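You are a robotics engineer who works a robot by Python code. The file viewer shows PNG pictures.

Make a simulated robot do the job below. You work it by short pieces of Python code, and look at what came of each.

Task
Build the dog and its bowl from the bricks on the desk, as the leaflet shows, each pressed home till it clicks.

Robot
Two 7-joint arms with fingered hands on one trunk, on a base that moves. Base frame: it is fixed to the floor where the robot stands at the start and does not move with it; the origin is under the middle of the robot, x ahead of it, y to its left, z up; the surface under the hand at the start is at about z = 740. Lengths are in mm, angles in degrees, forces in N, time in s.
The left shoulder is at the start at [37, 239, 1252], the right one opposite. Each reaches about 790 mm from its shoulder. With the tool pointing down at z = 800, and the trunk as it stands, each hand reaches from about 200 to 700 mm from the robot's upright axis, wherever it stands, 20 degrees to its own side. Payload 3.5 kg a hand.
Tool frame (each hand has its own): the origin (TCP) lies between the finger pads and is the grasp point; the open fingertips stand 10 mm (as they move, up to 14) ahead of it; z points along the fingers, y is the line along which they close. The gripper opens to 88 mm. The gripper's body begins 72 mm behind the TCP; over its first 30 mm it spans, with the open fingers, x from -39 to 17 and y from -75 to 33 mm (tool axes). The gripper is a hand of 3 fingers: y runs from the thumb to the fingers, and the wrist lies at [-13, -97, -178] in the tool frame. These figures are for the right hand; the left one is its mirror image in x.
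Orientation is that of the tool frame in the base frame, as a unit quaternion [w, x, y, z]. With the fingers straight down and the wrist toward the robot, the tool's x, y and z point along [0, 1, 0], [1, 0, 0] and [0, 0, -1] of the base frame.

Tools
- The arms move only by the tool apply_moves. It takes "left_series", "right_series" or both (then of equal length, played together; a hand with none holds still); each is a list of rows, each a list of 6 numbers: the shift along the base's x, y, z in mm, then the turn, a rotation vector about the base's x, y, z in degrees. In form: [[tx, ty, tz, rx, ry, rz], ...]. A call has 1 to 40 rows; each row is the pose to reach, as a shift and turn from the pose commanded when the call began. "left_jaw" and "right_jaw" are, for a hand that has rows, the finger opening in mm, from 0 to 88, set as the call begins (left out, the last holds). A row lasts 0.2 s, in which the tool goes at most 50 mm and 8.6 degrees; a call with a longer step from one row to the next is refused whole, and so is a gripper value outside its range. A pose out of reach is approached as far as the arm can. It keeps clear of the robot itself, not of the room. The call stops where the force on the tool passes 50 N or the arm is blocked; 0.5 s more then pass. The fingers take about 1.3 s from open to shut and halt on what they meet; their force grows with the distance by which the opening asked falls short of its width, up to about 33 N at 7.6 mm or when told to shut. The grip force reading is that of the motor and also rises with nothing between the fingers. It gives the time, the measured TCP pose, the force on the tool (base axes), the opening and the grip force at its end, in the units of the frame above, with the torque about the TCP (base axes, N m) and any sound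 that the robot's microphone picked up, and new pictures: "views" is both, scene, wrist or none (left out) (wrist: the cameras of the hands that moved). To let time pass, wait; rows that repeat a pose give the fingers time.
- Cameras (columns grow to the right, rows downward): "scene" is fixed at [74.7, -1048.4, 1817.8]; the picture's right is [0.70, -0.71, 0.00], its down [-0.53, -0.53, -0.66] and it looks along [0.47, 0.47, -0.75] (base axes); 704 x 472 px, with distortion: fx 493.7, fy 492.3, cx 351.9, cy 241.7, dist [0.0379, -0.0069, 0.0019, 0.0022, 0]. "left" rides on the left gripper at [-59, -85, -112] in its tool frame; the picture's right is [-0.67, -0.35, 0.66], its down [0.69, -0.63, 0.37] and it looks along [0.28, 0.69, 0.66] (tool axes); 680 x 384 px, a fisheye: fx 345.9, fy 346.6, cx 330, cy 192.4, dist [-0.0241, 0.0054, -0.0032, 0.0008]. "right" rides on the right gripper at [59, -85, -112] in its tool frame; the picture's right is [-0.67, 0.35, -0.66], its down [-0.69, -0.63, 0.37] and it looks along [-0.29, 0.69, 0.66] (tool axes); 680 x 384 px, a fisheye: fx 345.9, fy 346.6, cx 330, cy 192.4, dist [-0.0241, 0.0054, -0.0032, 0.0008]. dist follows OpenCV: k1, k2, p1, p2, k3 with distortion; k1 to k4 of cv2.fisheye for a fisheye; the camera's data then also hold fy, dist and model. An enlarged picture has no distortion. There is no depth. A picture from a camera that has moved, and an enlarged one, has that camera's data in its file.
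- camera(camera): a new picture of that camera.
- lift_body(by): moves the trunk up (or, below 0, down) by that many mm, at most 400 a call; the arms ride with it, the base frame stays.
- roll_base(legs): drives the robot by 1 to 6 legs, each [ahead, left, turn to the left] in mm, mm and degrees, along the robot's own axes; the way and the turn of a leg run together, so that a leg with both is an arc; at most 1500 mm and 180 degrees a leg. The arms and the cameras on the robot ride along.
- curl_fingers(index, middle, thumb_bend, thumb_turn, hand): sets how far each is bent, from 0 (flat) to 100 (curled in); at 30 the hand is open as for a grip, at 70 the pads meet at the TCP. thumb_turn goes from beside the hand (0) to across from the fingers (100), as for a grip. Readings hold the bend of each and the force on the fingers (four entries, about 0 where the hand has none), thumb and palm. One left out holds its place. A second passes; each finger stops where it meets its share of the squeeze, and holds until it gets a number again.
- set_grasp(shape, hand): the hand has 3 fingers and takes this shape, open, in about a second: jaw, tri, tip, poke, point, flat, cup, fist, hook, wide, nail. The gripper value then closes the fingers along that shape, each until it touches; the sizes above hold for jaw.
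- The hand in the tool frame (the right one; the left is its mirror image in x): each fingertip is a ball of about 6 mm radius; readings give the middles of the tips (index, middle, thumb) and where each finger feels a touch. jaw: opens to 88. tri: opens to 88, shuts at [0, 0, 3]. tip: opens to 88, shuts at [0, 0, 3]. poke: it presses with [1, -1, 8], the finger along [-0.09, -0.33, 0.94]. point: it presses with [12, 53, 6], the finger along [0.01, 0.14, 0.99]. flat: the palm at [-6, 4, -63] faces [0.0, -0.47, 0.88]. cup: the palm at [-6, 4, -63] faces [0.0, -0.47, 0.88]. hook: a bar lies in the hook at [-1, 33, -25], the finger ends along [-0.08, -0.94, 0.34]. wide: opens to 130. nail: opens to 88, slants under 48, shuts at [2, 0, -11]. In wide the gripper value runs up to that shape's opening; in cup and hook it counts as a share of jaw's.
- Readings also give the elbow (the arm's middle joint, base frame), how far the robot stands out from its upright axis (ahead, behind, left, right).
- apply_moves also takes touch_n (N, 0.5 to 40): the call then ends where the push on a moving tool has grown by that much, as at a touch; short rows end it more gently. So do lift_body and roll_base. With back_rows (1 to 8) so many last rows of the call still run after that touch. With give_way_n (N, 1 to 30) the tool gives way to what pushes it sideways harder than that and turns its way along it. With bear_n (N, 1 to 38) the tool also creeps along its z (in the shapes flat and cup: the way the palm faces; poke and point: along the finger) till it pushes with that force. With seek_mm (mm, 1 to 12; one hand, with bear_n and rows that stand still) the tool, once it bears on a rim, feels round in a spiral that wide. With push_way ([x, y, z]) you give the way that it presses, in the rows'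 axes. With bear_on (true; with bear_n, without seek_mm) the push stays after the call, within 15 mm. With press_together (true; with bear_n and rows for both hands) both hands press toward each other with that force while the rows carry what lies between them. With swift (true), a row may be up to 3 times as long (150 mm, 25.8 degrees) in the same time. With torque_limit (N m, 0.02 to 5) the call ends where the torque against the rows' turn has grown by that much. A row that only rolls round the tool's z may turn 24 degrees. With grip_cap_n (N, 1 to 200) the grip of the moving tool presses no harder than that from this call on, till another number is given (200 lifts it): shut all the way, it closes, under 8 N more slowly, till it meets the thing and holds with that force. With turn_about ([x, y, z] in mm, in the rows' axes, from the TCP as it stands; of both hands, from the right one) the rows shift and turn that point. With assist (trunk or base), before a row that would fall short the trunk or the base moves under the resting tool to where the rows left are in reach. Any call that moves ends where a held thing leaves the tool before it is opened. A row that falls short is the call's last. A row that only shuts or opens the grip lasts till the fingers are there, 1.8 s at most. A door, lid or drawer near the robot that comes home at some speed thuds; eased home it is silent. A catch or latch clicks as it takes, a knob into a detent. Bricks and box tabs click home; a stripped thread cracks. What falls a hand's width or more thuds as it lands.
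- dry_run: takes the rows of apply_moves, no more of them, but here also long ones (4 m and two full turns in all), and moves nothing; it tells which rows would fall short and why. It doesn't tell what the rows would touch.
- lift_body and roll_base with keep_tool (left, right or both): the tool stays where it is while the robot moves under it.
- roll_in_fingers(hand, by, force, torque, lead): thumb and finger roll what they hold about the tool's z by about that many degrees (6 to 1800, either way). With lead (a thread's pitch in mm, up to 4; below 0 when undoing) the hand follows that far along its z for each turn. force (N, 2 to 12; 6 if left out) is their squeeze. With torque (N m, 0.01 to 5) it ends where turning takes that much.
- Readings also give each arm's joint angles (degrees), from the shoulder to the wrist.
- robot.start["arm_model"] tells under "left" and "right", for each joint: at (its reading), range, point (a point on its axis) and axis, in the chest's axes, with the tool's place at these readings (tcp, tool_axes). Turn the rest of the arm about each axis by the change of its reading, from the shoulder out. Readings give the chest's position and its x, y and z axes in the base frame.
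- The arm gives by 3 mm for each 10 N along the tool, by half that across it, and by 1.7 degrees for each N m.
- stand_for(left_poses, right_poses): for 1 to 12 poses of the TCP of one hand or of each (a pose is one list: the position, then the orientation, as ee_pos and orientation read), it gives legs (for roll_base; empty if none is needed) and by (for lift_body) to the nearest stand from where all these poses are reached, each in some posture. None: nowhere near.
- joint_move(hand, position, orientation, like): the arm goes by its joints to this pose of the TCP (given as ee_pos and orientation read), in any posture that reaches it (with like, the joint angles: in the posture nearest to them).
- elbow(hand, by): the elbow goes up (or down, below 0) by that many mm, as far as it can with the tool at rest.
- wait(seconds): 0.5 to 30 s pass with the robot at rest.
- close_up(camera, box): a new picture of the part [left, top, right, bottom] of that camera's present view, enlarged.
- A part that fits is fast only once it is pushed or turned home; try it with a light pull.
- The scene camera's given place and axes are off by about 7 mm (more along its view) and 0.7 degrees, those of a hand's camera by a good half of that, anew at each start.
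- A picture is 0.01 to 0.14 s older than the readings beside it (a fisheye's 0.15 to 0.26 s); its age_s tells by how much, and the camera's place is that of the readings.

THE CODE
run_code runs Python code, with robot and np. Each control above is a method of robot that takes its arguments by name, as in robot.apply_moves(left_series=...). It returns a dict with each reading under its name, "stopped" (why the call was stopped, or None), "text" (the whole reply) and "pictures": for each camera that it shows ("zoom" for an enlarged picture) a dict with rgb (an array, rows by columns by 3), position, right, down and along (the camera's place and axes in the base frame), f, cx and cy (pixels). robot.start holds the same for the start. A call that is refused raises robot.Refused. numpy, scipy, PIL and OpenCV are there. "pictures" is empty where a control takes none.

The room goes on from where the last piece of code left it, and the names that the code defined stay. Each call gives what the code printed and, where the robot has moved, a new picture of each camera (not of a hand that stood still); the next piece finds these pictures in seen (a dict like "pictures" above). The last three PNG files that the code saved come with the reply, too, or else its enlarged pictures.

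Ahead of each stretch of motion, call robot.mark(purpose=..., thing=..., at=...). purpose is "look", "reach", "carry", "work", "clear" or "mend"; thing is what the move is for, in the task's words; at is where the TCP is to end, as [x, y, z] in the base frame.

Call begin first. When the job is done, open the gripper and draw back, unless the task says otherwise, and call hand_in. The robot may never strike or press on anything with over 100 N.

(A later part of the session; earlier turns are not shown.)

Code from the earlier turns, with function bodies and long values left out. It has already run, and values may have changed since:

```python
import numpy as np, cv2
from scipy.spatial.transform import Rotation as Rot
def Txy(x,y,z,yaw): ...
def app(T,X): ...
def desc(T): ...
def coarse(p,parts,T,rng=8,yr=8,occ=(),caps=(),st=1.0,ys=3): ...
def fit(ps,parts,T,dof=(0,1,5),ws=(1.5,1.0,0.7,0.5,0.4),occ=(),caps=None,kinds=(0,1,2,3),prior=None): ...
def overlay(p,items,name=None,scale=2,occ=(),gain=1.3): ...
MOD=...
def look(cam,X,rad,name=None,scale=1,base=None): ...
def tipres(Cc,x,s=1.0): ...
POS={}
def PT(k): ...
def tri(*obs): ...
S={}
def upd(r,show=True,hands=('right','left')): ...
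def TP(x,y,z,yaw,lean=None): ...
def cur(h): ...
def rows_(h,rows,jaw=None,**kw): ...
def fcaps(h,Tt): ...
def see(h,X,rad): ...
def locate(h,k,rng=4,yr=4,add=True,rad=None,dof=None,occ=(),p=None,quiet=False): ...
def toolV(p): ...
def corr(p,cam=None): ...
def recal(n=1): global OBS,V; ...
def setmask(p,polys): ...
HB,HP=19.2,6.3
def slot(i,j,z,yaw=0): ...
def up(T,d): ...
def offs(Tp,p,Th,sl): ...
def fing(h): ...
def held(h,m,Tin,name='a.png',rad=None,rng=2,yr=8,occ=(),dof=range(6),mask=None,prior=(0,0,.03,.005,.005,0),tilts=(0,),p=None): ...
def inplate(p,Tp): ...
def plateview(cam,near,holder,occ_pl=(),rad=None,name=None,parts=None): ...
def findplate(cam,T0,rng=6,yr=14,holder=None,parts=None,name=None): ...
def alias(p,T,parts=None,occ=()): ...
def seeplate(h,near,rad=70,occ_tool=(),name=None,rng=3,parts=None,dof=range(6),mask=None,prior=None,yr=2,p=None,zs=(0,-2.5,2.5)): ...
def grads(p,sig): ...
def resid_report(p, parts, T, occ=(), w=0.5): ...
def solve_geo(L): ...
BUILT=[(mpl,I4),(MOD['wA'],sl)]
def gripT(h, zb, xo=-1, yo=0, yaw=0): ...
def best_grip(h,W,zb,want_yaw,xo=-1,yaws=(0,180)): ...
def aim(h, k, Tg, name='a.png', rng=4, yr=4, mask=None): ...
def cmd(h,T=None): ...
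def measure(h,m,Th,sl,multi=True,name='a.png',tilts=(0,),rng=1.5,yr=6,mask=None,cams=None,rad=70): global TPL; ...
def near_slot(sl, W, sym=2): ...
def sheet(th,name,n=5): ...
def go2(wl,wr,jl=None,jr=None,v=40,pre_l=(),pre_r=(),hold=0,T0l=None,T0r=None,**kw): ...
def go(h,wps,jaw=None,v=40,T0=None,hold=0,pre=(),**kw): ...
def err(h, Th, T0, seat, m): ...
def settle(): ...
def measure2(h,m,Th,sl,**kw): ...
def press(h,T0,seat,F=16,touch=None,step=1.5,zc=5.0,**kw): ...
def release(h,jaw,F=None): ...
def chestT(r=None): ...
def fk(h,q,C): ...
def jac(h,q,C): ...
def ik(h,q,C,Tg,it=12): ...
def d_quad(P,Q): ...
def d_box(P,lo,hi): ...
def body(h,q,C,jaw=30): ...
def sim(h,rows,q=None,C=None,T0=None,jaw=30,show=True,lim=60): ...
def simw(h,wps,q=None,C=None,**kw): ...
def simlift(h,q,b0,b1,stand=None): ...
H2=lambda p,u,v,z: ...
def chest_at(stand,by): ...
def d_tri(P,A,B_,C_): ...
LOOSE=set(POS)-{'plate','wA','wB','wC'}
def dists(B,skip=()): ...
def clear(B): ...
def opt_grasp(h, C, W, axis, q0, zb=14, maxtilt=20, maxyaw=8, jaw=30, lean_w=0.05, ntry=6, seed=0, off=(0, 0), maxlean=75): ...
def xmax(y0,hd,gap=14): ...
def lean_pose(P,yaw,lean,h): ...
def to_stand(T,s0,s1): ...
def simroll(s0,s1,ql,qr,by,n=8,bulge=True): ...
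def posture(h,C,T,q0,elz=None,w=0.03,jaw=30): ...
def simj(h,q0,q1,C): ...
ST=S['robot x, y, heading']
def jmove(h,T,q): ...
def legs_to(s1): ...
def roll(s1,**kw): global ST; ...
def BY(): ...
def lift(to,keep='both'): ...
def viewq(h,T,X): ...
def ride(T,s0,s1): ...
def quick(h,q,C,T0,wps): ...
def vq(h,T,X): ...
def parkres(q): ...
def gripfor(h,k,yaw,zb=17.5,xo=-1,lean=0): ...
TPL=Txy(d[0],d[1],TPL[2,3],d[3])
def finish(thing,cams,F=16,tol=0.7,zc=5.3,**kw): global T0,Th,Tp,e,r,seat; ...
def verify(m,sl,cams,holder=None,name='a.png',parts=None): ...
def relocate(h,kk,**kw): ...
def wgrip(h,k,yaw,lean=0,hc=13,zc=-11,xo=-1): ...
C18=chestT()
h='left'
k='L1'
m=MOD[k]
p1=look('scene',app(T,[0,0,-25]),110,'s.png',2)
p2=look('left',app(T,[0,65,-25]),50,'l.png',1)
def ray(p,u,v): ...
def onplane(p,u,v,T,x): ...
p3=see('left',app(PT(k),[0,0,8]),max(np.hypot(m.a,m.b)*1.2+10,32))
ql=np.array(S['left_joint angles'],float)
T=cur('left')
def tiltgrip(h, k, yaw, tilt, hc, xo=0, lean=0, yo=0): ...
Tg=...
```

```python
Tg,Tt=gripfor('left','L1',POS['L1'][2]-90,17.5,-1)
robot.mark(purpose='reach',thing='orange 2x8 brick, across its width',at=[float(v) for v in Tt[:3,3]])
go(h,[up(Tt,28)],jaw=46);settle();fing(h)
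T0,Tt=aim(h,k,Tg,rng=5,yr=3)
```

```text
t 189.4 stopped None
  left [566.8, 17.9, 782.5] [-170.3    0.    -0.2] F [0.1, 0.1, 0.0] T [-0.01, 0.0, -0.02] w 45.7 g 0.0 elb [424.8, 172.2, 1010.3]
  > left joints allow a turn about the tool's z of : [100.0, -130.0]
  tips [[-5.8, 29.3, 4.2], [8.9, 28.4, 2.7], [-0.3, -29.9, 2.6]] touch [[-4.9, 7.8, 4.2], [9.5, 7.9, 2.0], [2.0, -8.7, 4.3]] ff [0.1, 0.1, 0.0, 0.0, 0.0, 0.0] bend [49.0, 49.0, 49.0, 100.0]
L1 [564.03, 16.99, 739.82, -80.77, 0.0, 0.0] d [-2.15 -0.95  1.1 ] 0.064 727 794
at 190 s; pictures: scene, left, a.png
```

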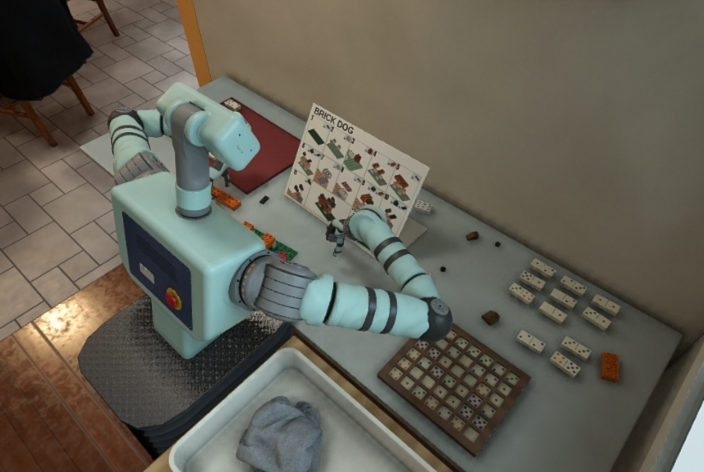

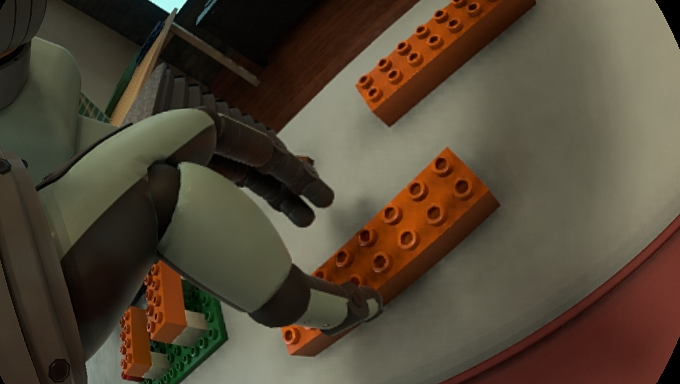

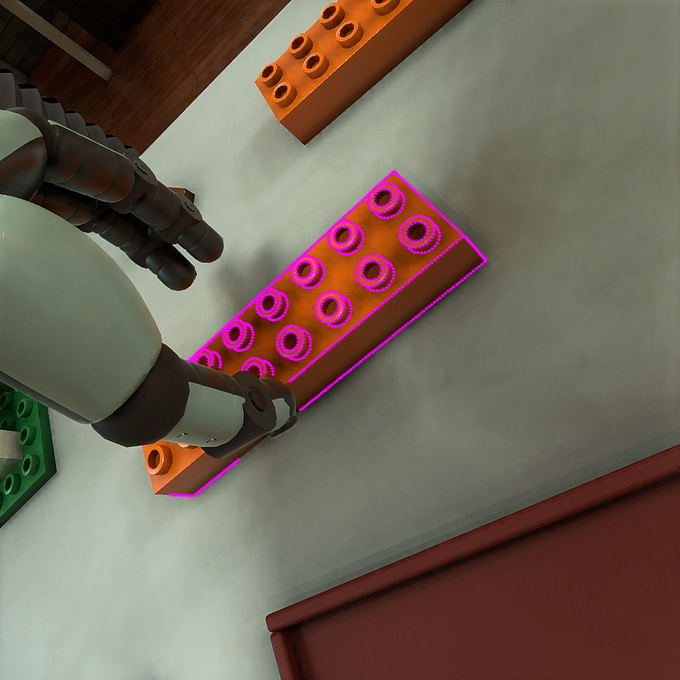

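```python
relocate('left','L2',rng=6,yr=3)
go(h,Tt,T0=T0,v=22)
rows_(h,[[0,0,0]],jaw=0,grip_cap_n=12)
assert abs(S['left_grip_width']-28)<3.5
sl=near_slot(slot(3.5,3.5,HP+2*HB),PT(k));seat=TPL@sl@np.linalg.inv(Tg)
robot.mark(purpose='carry',thing='orange 2x8 brick onto the back',at=[float(v) for v in seat[:3,3]])
lift(-80,keep=None);settle()
Th,ph=held(h,m,Tg,yr=4)
T_=findplate('right',TPL,rng=4,yr=2)
seat=TPL@sl@np.linalg.inv(Th);print(desc(seat))
wp=[up(seat,35),up(seat,8.5)];simw(h,wp,jaw=30)
```

```text
left L2 [466.21, 116.16, 739.66, -87.85, 0.0, 0.0] d [-4.29 -2.89  0.94] 0.103 1105 1190
t 191.0 stopped None
  left [565.8, 18.6, 756.3] [-1.707e+02 -1.000e-01 -1.000e-01] F [0.5, 0.2, 0.3] T [-0.03, 0.0, -0.01] w 45.7 g 0.0 elb [423.9, 174.1, 992.9]
  > left joints allow a turn about the tool's z of : [110.0, -130.0]
t 192.3 stopped None
  left [566.0, 18.6, 756.3] [-1.707e+02 -1.000e-01 -1.000e-01] F [-0.1, 0.5, 1.2] T [-0.04, -0.01, 0.03] w 27.3 g 11.8 elb [423.9, 174.1, 992.9]
  > left_mean force : [0.11, -0.25, 0.24]
  > left_touch : [[-4.9, 14.0, 3.4], [9.2, 13.6, 2.8], [-0.2, -17.7, 2.1]]
  > right_mean force : [0.05, -0.04, -0.13]
  > left joints allow a turn about the tool's z of : [110.0, -130.0]
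t 194.1 stopped None
  right [651.2, -395.5, 895.1] [61.9  0.4 18.2] F [-0.9, 0.0, -0.1] T [-0.01, -0.02, 0.01] w 44.2 g 0.1 elb [542.8, -771.7, 1082.7]
  left [567.1, 18.3, 855.8] [-1.707e+02  2.000e-01  1.000e-01] F [-1.4, -0.1, 0.2] T [0.01, -0.02, 0.02] w 27.0 g 12.1 elb [422.3, 161.3, 1123.5]
  > left_touch : [[-5.4, 13.8, 3.5], [8.5, 14.0, 3.9], [-0.6, -17.3, 2.4]]
 by -80.0 [255.7, -350.2, 1165.9]
held: world [565.06, 16.37, 840.18, -80.84, -1.06, -0.27] tool [2.26, -0.16, 17.01, 0.17, 0.94, 179.63] 0.068 619 687 0.0518
right plate [527.03, -226.97, 739.4, -79.03, 0.0, 0.0] 0.167 4030 4548
[537.28, -190.15, 801.42, -78.6, 0.94, -179.63]
left ikerr 0.1 elbow [ 505.   65. 1037.] wrist [ 634. -187.  988.] q [  55.   47.  -68.  108.  133. -111.  -66.] {'build': (13, 'finger')}
at 195 s; pictures: scene, right, left, a.png
```

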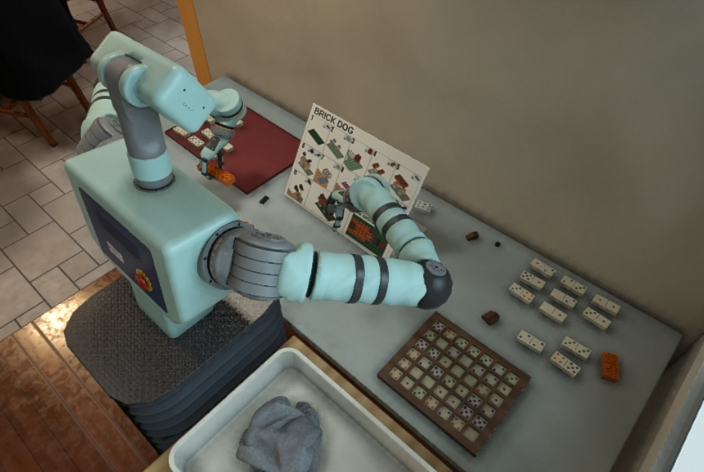

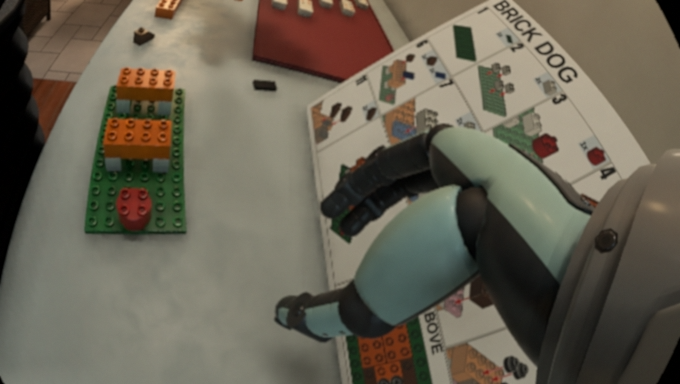

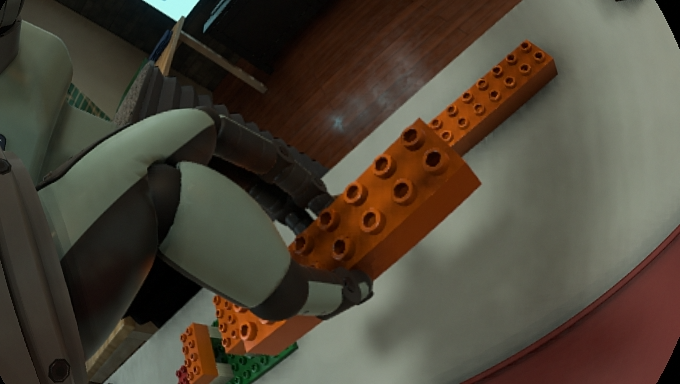

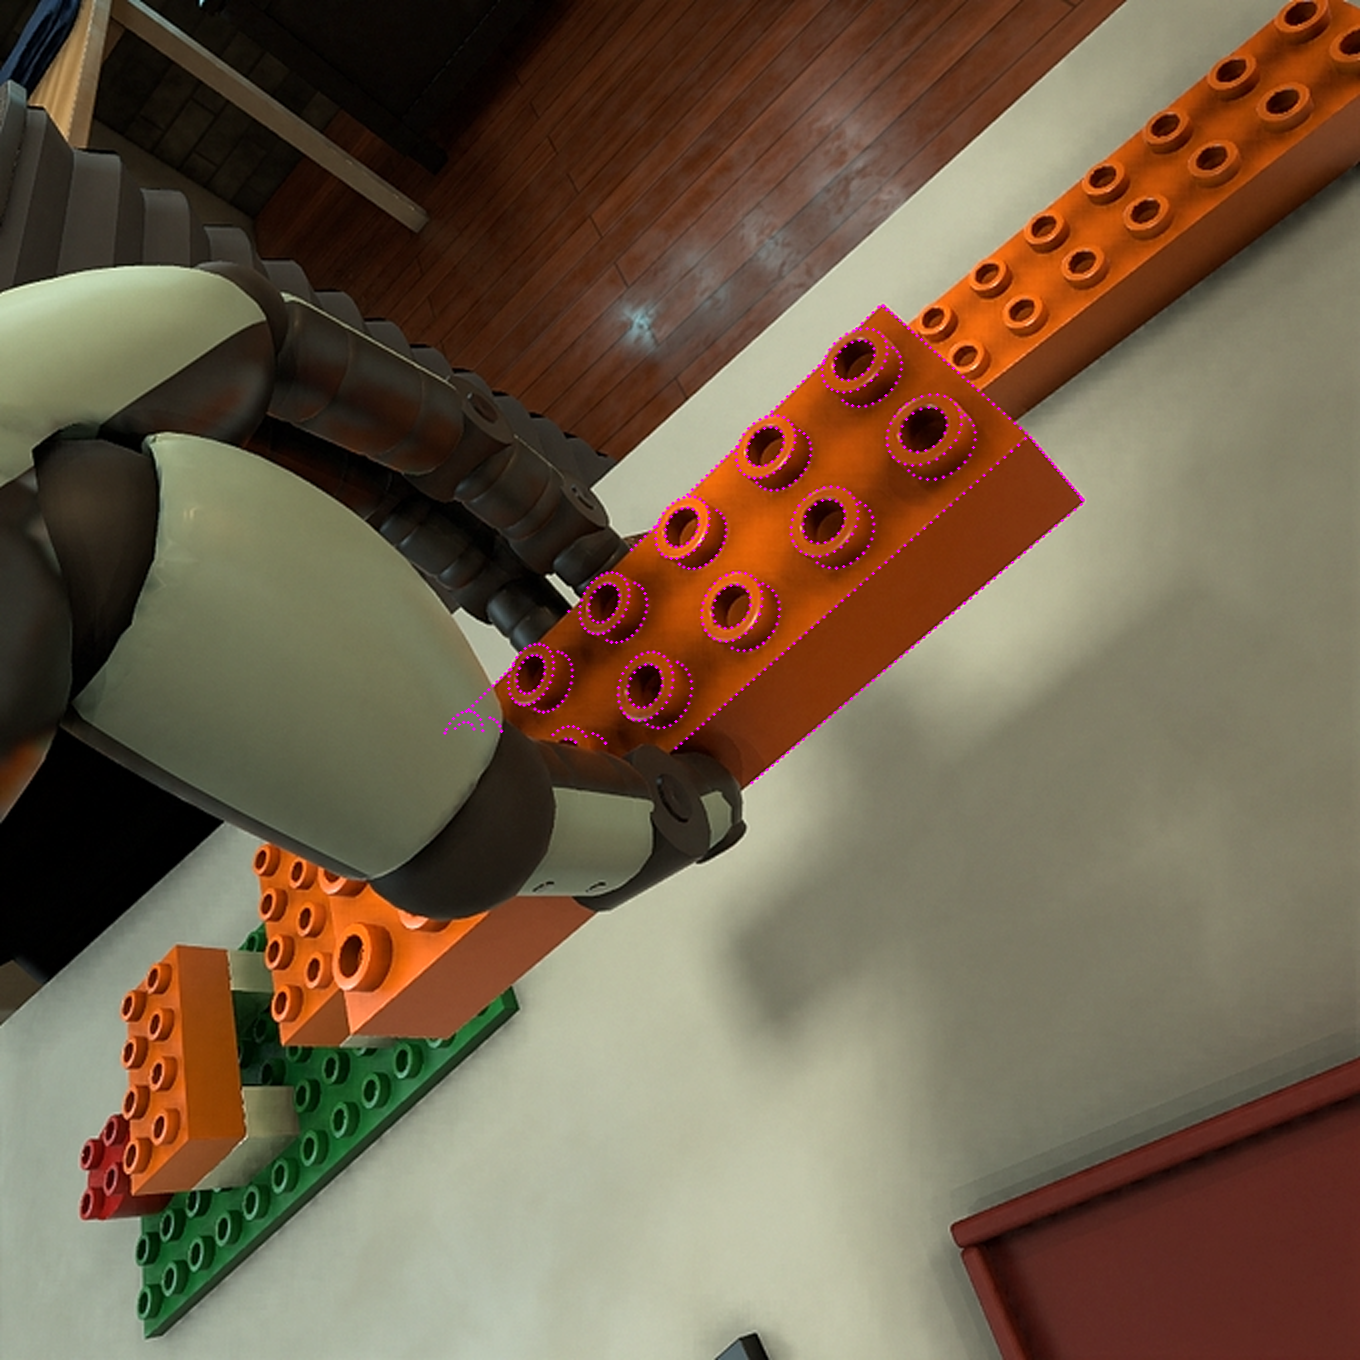

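```python
go(h,wp)
Th,T0,seat,Tp,e=measure2(h,m,Th,sl,cams=['right'],rad=90,yr=4)
```

```text
t 196.5 stopped None
  left [536.7, -190.9, 809.0] [-1.688e+02  1.000e-01 -1.000e+00] F [-0.5, 0.1, -1.3] T [0.0, 0.01, -0.01] w 27.0 g 11.9 elb [503.5, 64.8, 1040.7]
  > left_touch : [[-5.1, 13.4, 2.9], [8.5, 13.5, 2.7], [0.5, -17.8, 2.2]]
  > left joints allow a turn about the tool's z of : [150.0, -220.0]
plate [523.65, -227.3, 739.37, -79.04, -0.07, 0.04] 0.079 1764 1951 age 0.203
held: world [536.87, -191.06, 793.04, -79.03, 0.02, 0.03] tool [2.21, -0.35, 16.95, 0.21, 0.93, 179.83] 0.055 635 687 0.0538
 single brick - seat: xyz [3.64 1.72 9.  ] rot [0.09 0.02 0.  ]
right plate [526.16, -223.91, 738.19, -78.57, 0.21, 0.05] 0.191 825 2099
 multi 0.093 brick - seat: xyz [3.7  1.77 9.03] rot [0.16 0.08 0.03]
 miss,zmin,zmax [4.13, 8.86, 9.2] F [-1.3, -0.3, 0.1]
at 197 s; pictures: scene, left, a.png
```

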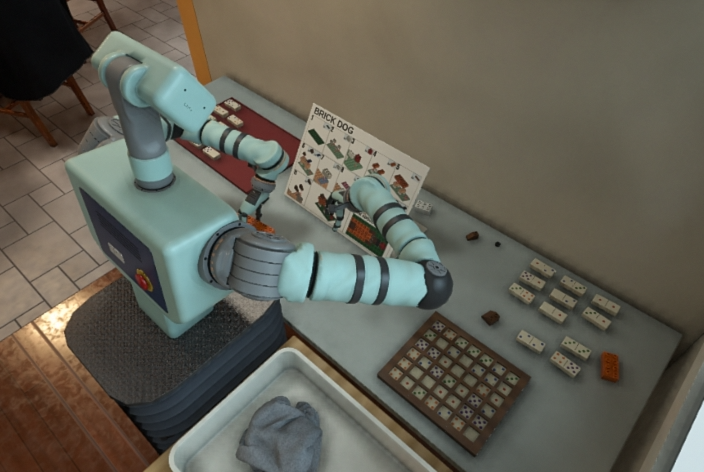

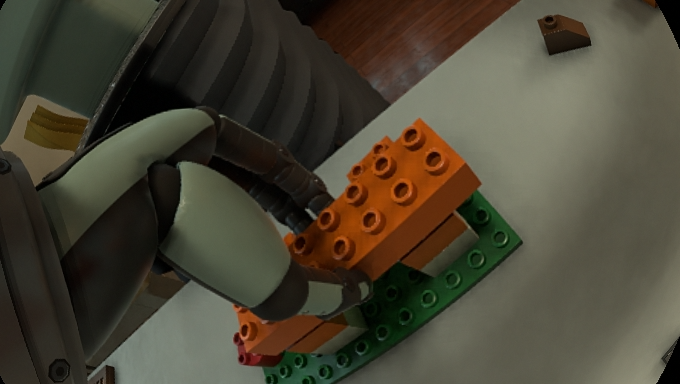

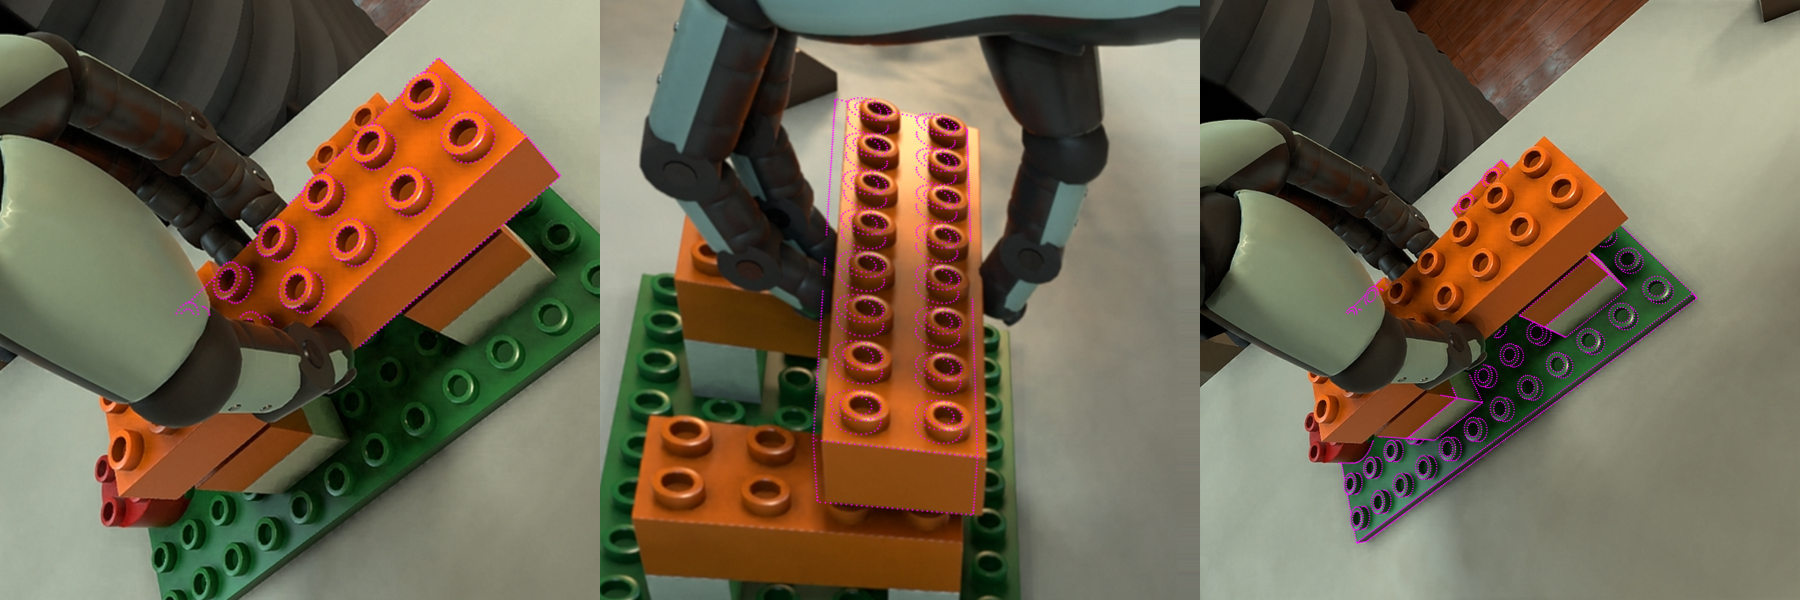

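```python
LASTP={}
def plateview(cam,near,holder,occ_pl=(),rad=None,name=None,parts=None):
    p=see(cam,near,rad or (130 if cam=='scene' else 80))
    if holder and cam!=holder: p['caps']=list(p.get('caps',[]))+fcaps(holder,cur(holder))
    p.setdefault('caps',[])
    parts=parts or BUILT;best=None
    for Ti,rng,yr in([(LASTP[cam],2,0)] if cam in LASTP else [])+[(TPL,3,0),(TPL,7,1)]:
        occ=[(m_,Ti@T) for m_,T in occ_pl]
        T=coarse(p,parts,Ti,rng=rng,yr=yr,ys=1,occ=occ,caps=p['caps'],st=0.75)
        T,inf=fit(p,parts,T,dof=(0,1,5) if cam=='scene' else (0,1,2,5),ws=(1.5,1.2,1,.7,.5),occ=occ)
        occ=[(m_,T@T_) for m_,T_ in occ_pl]
        T,inf=fit(p,parts,T,dof=range(6),ws=(.7,.5,.4),occ=occ,prior=(0,0,.3,2,2,0))
        sc=inf['used']/max(inf['n'],1)-inf['med']
        if best is None or sc>best[0]: best=(sc,T,inf)
        if sc>0.68: break
    sc,T,inf=best;LASTP[cam]=T
    if name: overlay(p,[(parts,T)],name,2,occ)
    print(cam,'plate',desc(T),inf['med'],inf['used'],inf['n'])
    return p,T
Th,T0,seat,Tp=measure(h,m,Th,sl,cams=['right'],rad=90,yr=4);print(err(h,Th,T0,seat,m))
```

```text
plate [523.64, -227.32, 739.35, -79.03, -0.08, 0.04] 0.081 1754 1956 age 0.203
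held: world [536.86, -191.06, 793.03, -79.04, 0.03, 0.03] tool [2.21, -0.34, 16.96, 0.22, 0.92, 179.82] 0.055 633 687 0.0537
 single brick - seat: xyz [3.66 1.74 9.02] rot [ 0.11  0.04 -0.01]
right plate [528.74, -225.12, 739.79, -78.97, 0.08, 0.16] 0.098 1851 2030
 multi 0.087 brick - seat: xyz [3.64 1.84 9.06] rot [ 0.29  0.03 -0.16]
(np.float64(4.24), np.float64(8.77), np.float64(9.34))
at 197 s; pictures: a.png
```

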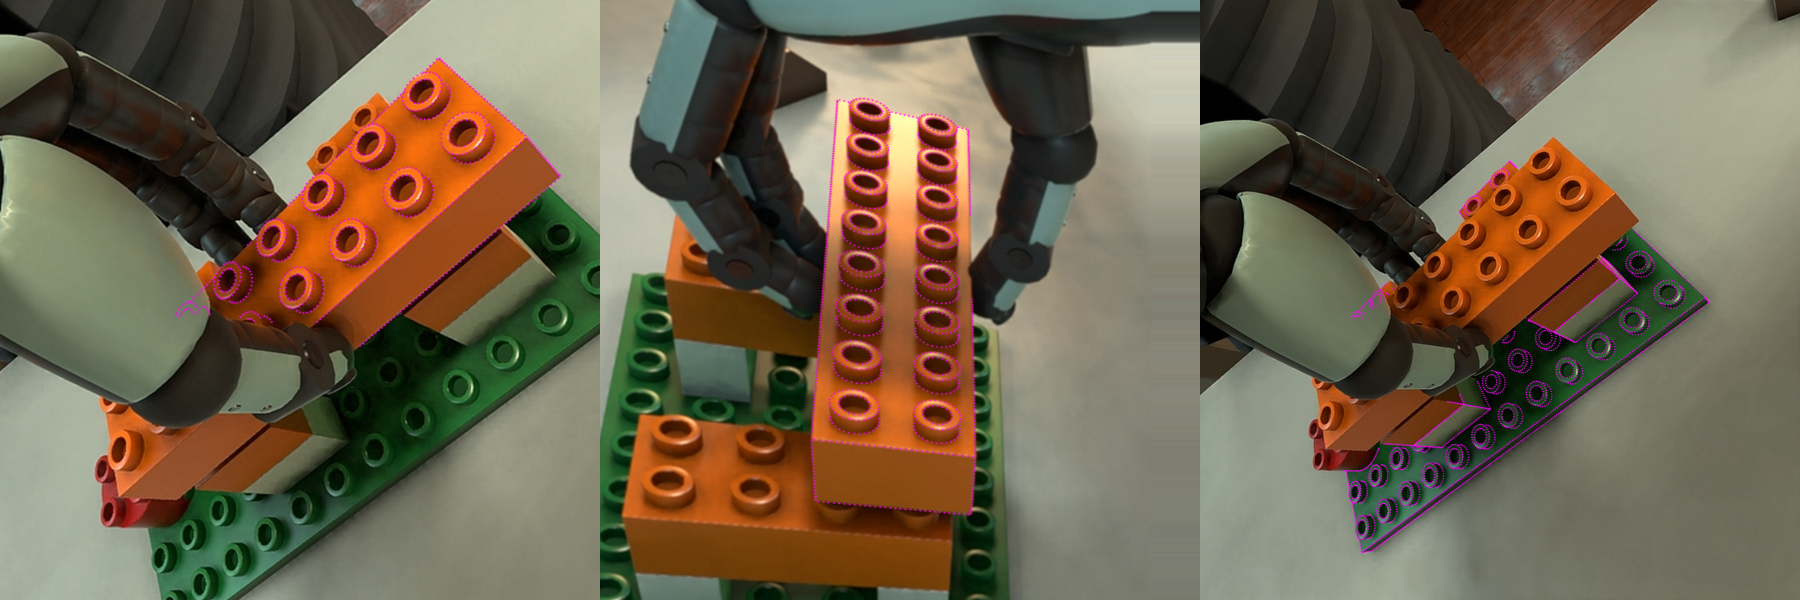

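```python
r={}
finish('first orange 2x8 brick',['right'],F=20,zc=5.4,tol=1.1,rad=90,yr=4)
if 'heard' in r: verify(m,sl,['left','right'],'left')
```

```text
t 198.4 stopped None
  left [533.5, -191.4, 805.6] [-168.8    0.3   -0.4] F [-0.2, 0.2, -0.2] T [-0.02, 0.0, -0.03] w 27.0 g 11.6 elb [498.5, 64.8, 1036.3]
  > left_touch : [[-5.4, 14.5, 3.1], [8.4, 14.1, 3.4], [-0.2, -18.1, 2.4]]
  > left joints allow a turn about the tool's z of : [150.0, -220.0]
plate [522.84, -227.3, 740.47, -79.04, -0.12, 0.04] 0.089 1809 2004 age 0.187
held: world [532.92, -192.62, 789.52, -79.05, -0.44, 0.15] tool [2.22, -0.34, 16.97, 0.22, 0.94, 179.82] 0.055 647 687 0.0545
 single brick - seat: xyz [0.51 0.13 4.41] rot [-0.29 -0.17 -0.01]
right plate [528.84, -225.3, 739.82, -78.98, 0.1, 0.17] 0.098 1853 2044
 multi 0.094 brick - seat: xyz [0.48 0.25 4.47] rot [-0.1  -0.23 -0.18]
 miss,zmin,zmax [0.72, 4.3, 4.64] F [-0.3, -0.7, 0.3]
t 201.4 stopped None
  left [533.2, -191.6, 798.5] [-168.6    0.2   -0.8] F [-0.2, 0.7, 14.5] T [0.03, 0.0, -0.02] w 27.9 g 11.9 elb [501.8, 63.7, 1035.5]
  > left_touch : [[-4.7, 13.6, 2.3], [8.8, 14.9, 2.1], [-1.7, -18.3, 3.0]]
  > left joints allow a turn about the tool's z of : [150.0, -210.0]
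plate [523.85, -228.14, 740.63, -78.88, -0.2, 0.11] 0.091 1714 1966 age 0.197
held: world [533.27, -193.62, 788.01, -78.71, -0.61, -0.05] tool [1.62, -0.54, 11.93, 0.26, 1.27, 179.78] 0.052 639 699 0.0532
 single brick - seat: xyz [ 0.01 -0.1   2.76] rot [-0.44  0.08  0.16]
right plate [528.72, -225.76, 739.88, -78.89, 0.1, 0.16] 0.1 1790 1967
 multi 0.099 brick - seat: xyz [-0.01  0.04  2.82] rot [-0.2  -0.04 -0.08]
 miss,zmin,zmax [0.1, 2.62, 3.02] F [0.1, 1.0, 14.8]
at 202 s; pictures: scene, left, a.png
```

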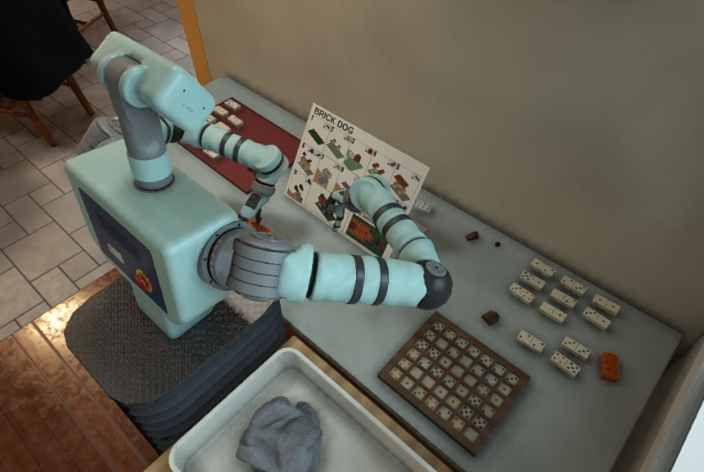

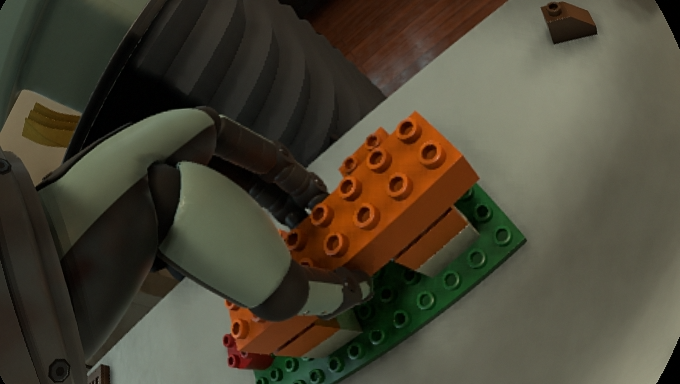

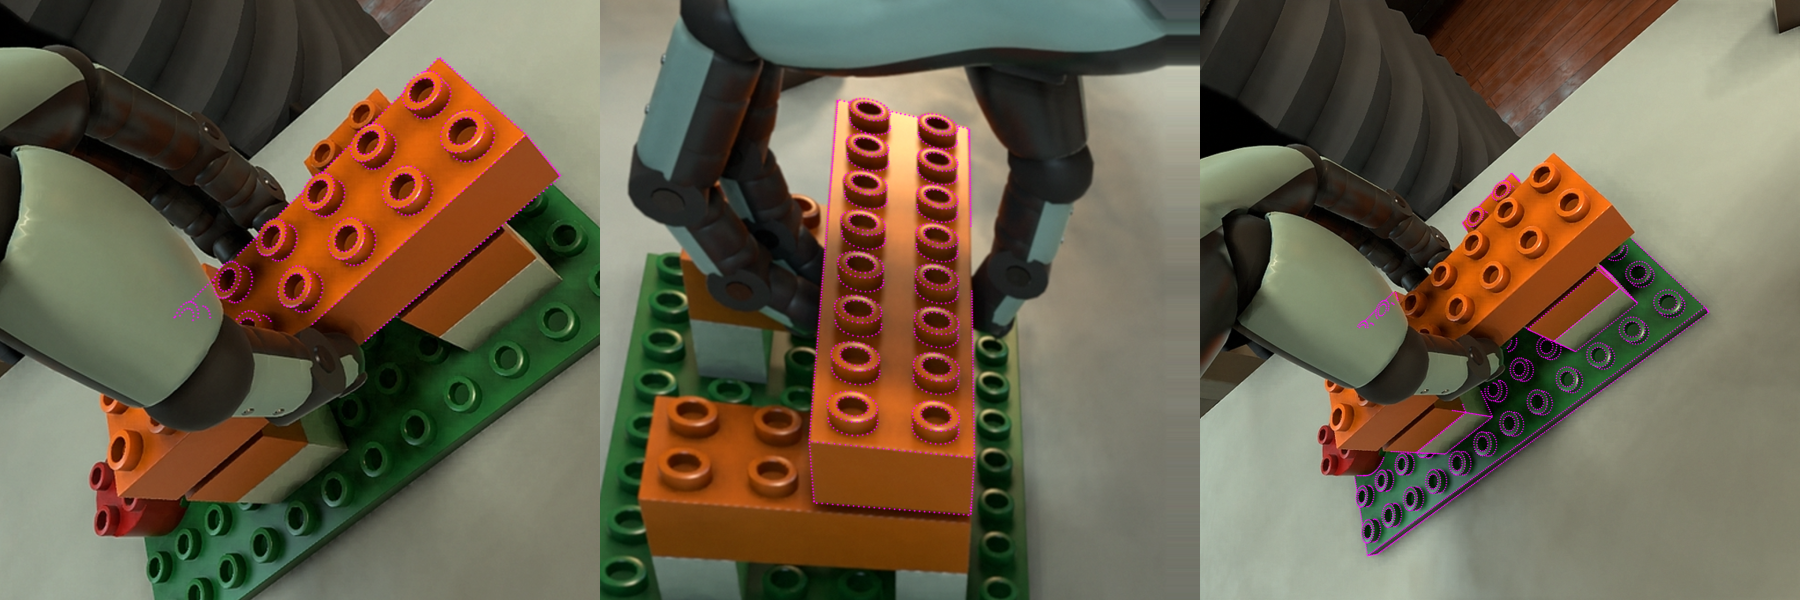

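```python
def top_press(h,Ttop,F,extra=4,jaw=0,cap=10,step=1.6,wait_rows=3):
    # Ttop: tool pose at which the shut tips first touch; goes on until the push is F
    T=cur(h);d=Ttop[:3,3]-T[:3,3];rv=Rot.from_matrix(Ttop[:3,:3]@T[:3,:3].T).as_rotvec(degrees=True)
    rows=[[d[0]*u,d[1]*u,0,*(rv*u)] for u in np.arange(1,wait_rows+1)/wait_rows]
    D=-d[2]+extra+0.42*F;n=int(np.ceil(D/step))
    rows+=[[d[0],d[1],-D*(i+1)/n,*rv] for i in range(n)]
    kw={'grip_cap_n':cap} if cap else {}
    return rows_(h,rows,jaw=jaw,touch_n=F,**kw)
Tc=cur(h);dz=Tc[:3,3]-T0[:3,3]
ctr=app(Tp@slot(3.9,3.5,HP+2*HB),[0,0,HB+4.05+2.8])+dz
Ttop=TP(ctr[0],ctr[1],ctr[2]+10.9,-169);Ttop[:3,3]-=Ttop[:3,:3]@np.array([0,0,0.])
print(desc(Ttop),desc(Tc))
robot.mark(purpose='work',thing='press home from above: first orange 2x8 brick',at=[float(v) for v in up(Ttop,-5)[:3,3]])
go(h,[up(Ttop,4)],jaw=38,pre=[[0,0,4],[0,0,6]],v=14)
r=top_press(h,Ttop,30,extra=6)
settle();fing(h);verify(m,sl,['left','right'],'left');
```

```text
[535.22, -199.14, 820.46, -79.0, 0.0, -180.0] [533.2, -191.7, 798.2, -78.55, 0.79, -179.76]
t 203.3 stopped None
  left [535.0, -199.4, 824.7] [-1.69e+02 -1.00e-01 -2.00e-01] F [0.4, -0.1, 0.5] T [0.01, 0.03, -0.02] w 37.4 g 0.1 elb [507.7, 62.3, 1049.3]
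  > left joints allow a turn about the tool's z of : [160.0, -210.0]
t 207.1 stopped stopped in row 17 (left hand): the force on the tool changed by as much as was asked; the commanded pose now lies on the row's line, as far along as the tool got
  left [536.9, -198.5, 816.7] [-168.7    0.4    0.3] F [0.3, -0.9, 3.5] T [-0.05, -0.07, 0.01] w 3.1 g 5.0 elb [504.8, 63.1, 1043.4]
  > left_touch : [None, [6.0, -0.3, 8.0], [1.7, -5.5, 5.6]]
  > left joints allow a turn about the tool's z of : [150.0, -220.0]
  > heard : click
  > stopped in row 17 (left hand) : the force on the tool changed by as much as was asked; the commanded pose now lies on the row's line, as far along as the tool got
  tips [[-3.7, 3.7, 2.5], [8.5, 1.2, 2.6], [-0.9, -7.1, 1.1]] touch [None, [5.3, -0.1, 9.2], [1.7, -6.3, 7.3]] ff [0.0, 0.5, 0.0, 0.1, 4.2, 0.1] bend [71.0, 71.0, 66.0, 100.0]
left plate [518.58, -228.78, 738.46, -80.88, 0.02, 0.14] 0.086 1828 1933
right plate [523.37, -225.9, 739.78, -80.92, 0.12, 0.17] 0.101 1991 2172
verify: xyz [-0.06 -0.02 -0.11] rot [-0.09  0.05 -0.06] corner z [-0.02 -0.07 -0.14 -0.19] 0.079 1277 1427
at 208 s; pictures: scene, left, a.png
```

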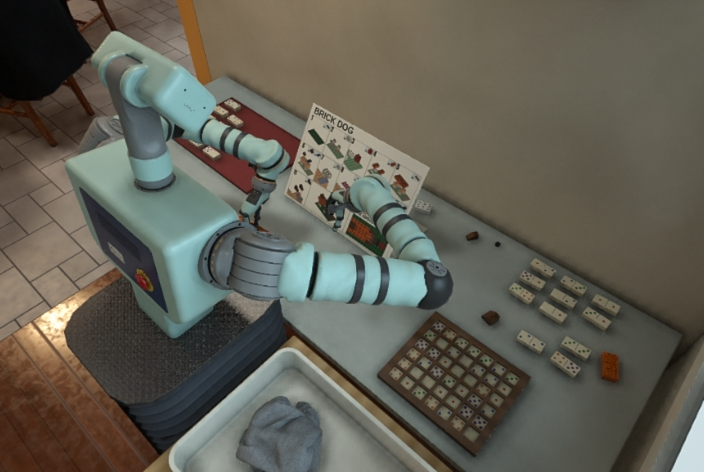

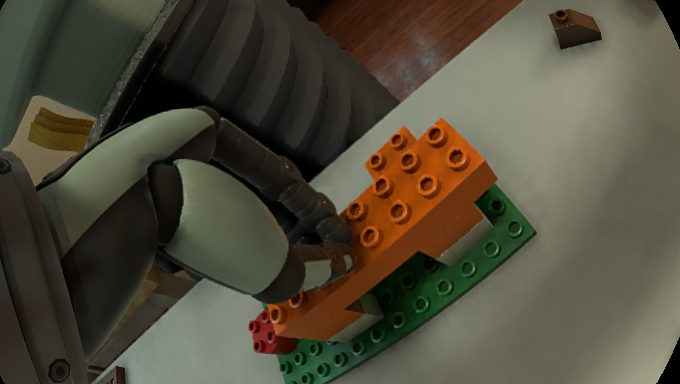

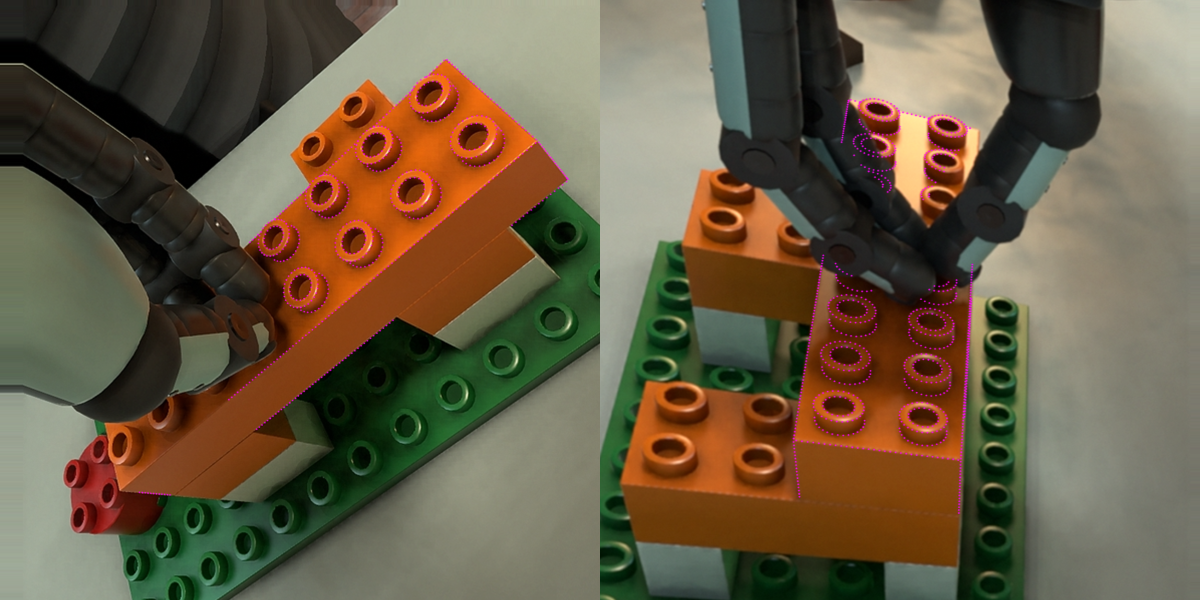

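```python
BUILT.append((m,sl));LOOSE.discard('L1')
d=desc(LASTP['left']);TPL=Txy(d[0]+2,d[1]+1.2,TPL[2,3],d[3])
k='L2';m=MOD[k]
robot.mark(purpose='reach',thing='second orange 2x8 brick',at=[466,116,765])
T=cur(h);go(h,[up(T,22)],v=20)
upd(robot.set_grasp(shape='nail',hand=h),hands=(h,));fing(h)
T=cur(h);T2=T.copy();T2[:3,3]+=[-8,35,3]
go(h,[T2],jaw=40,v=12);settle();fing(h)
T=cur(h)
p1=look('right',app(T,[0,0,-15]),55,'s.png',2)
p2=look('left',app(T,[0,0,-5]),45,'l.png',2)
```

```text
t 208.6 stopped stopped in row 3 (left hand): the held thing left the tool; the commanded pose is now the measured one
  left [534.0, -198.8, 824.9] [-168.9    0.3    0.4] F [0.0, -0.2, 0.0] T [0.06, -0.02, -0.01] w 0.0 g 3.2 elb [510.2, 66.1, 1048.2]
  > left joints allow a turn about the tool's z of : [160.0, -200.0]
  > stopped in row 3 (left hand) : the held thing left the tool; the commanded pose is now the measured one
t 209.5 stopped None
  left [534.0, -198.8, 824.9] [-168.9    0.3    0.4] F [0.9, -0.3, -0.2] T [-0.01, -0.06, 0.01] w 80.6 g 0.1 elb [510.2, 66.1, 1048.2]
  tips [[-0.1, 45.2, 2.7], [6.5, -4.0, -38.1], [-0.8, -47.6, 2.1]] touch [None, [5.3, -0.1, 9.2], [1.7, -6.3, 7.3]] ff [0.1, 0.1, 0.0, 0.0, 0.0, 0.0] bend [33.0, 92.0, 32.0, 98.0]
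t 211.1 stopped None
  left [527.2, -163.6, 827.1] [-168.8    0.3    0.4] F [0.5, 0.2, 0.4] T [0.01, 0.01, -0.01] w 41.3 g 0.1 elb [490.7, 90.8, 1058.9]
  > left joints allow a turn about the tool's z of : [150.0, -130.0]
  tips [[-0.8, 25.0, -9.4], [8.4, -3.0, -39.2], [-0.8, -26.8, -12.4]] touch [None, [5.3, -0.1, 9.2], [1.7, -6.3, 7.3]] ff [0.0, 0.1, 0.0, 0.0, 0.0, 0.0] bend [60.0, 93.0, 39.0, 100.0]
at 212 s; pictures: scene, left, s.png, l.png
```

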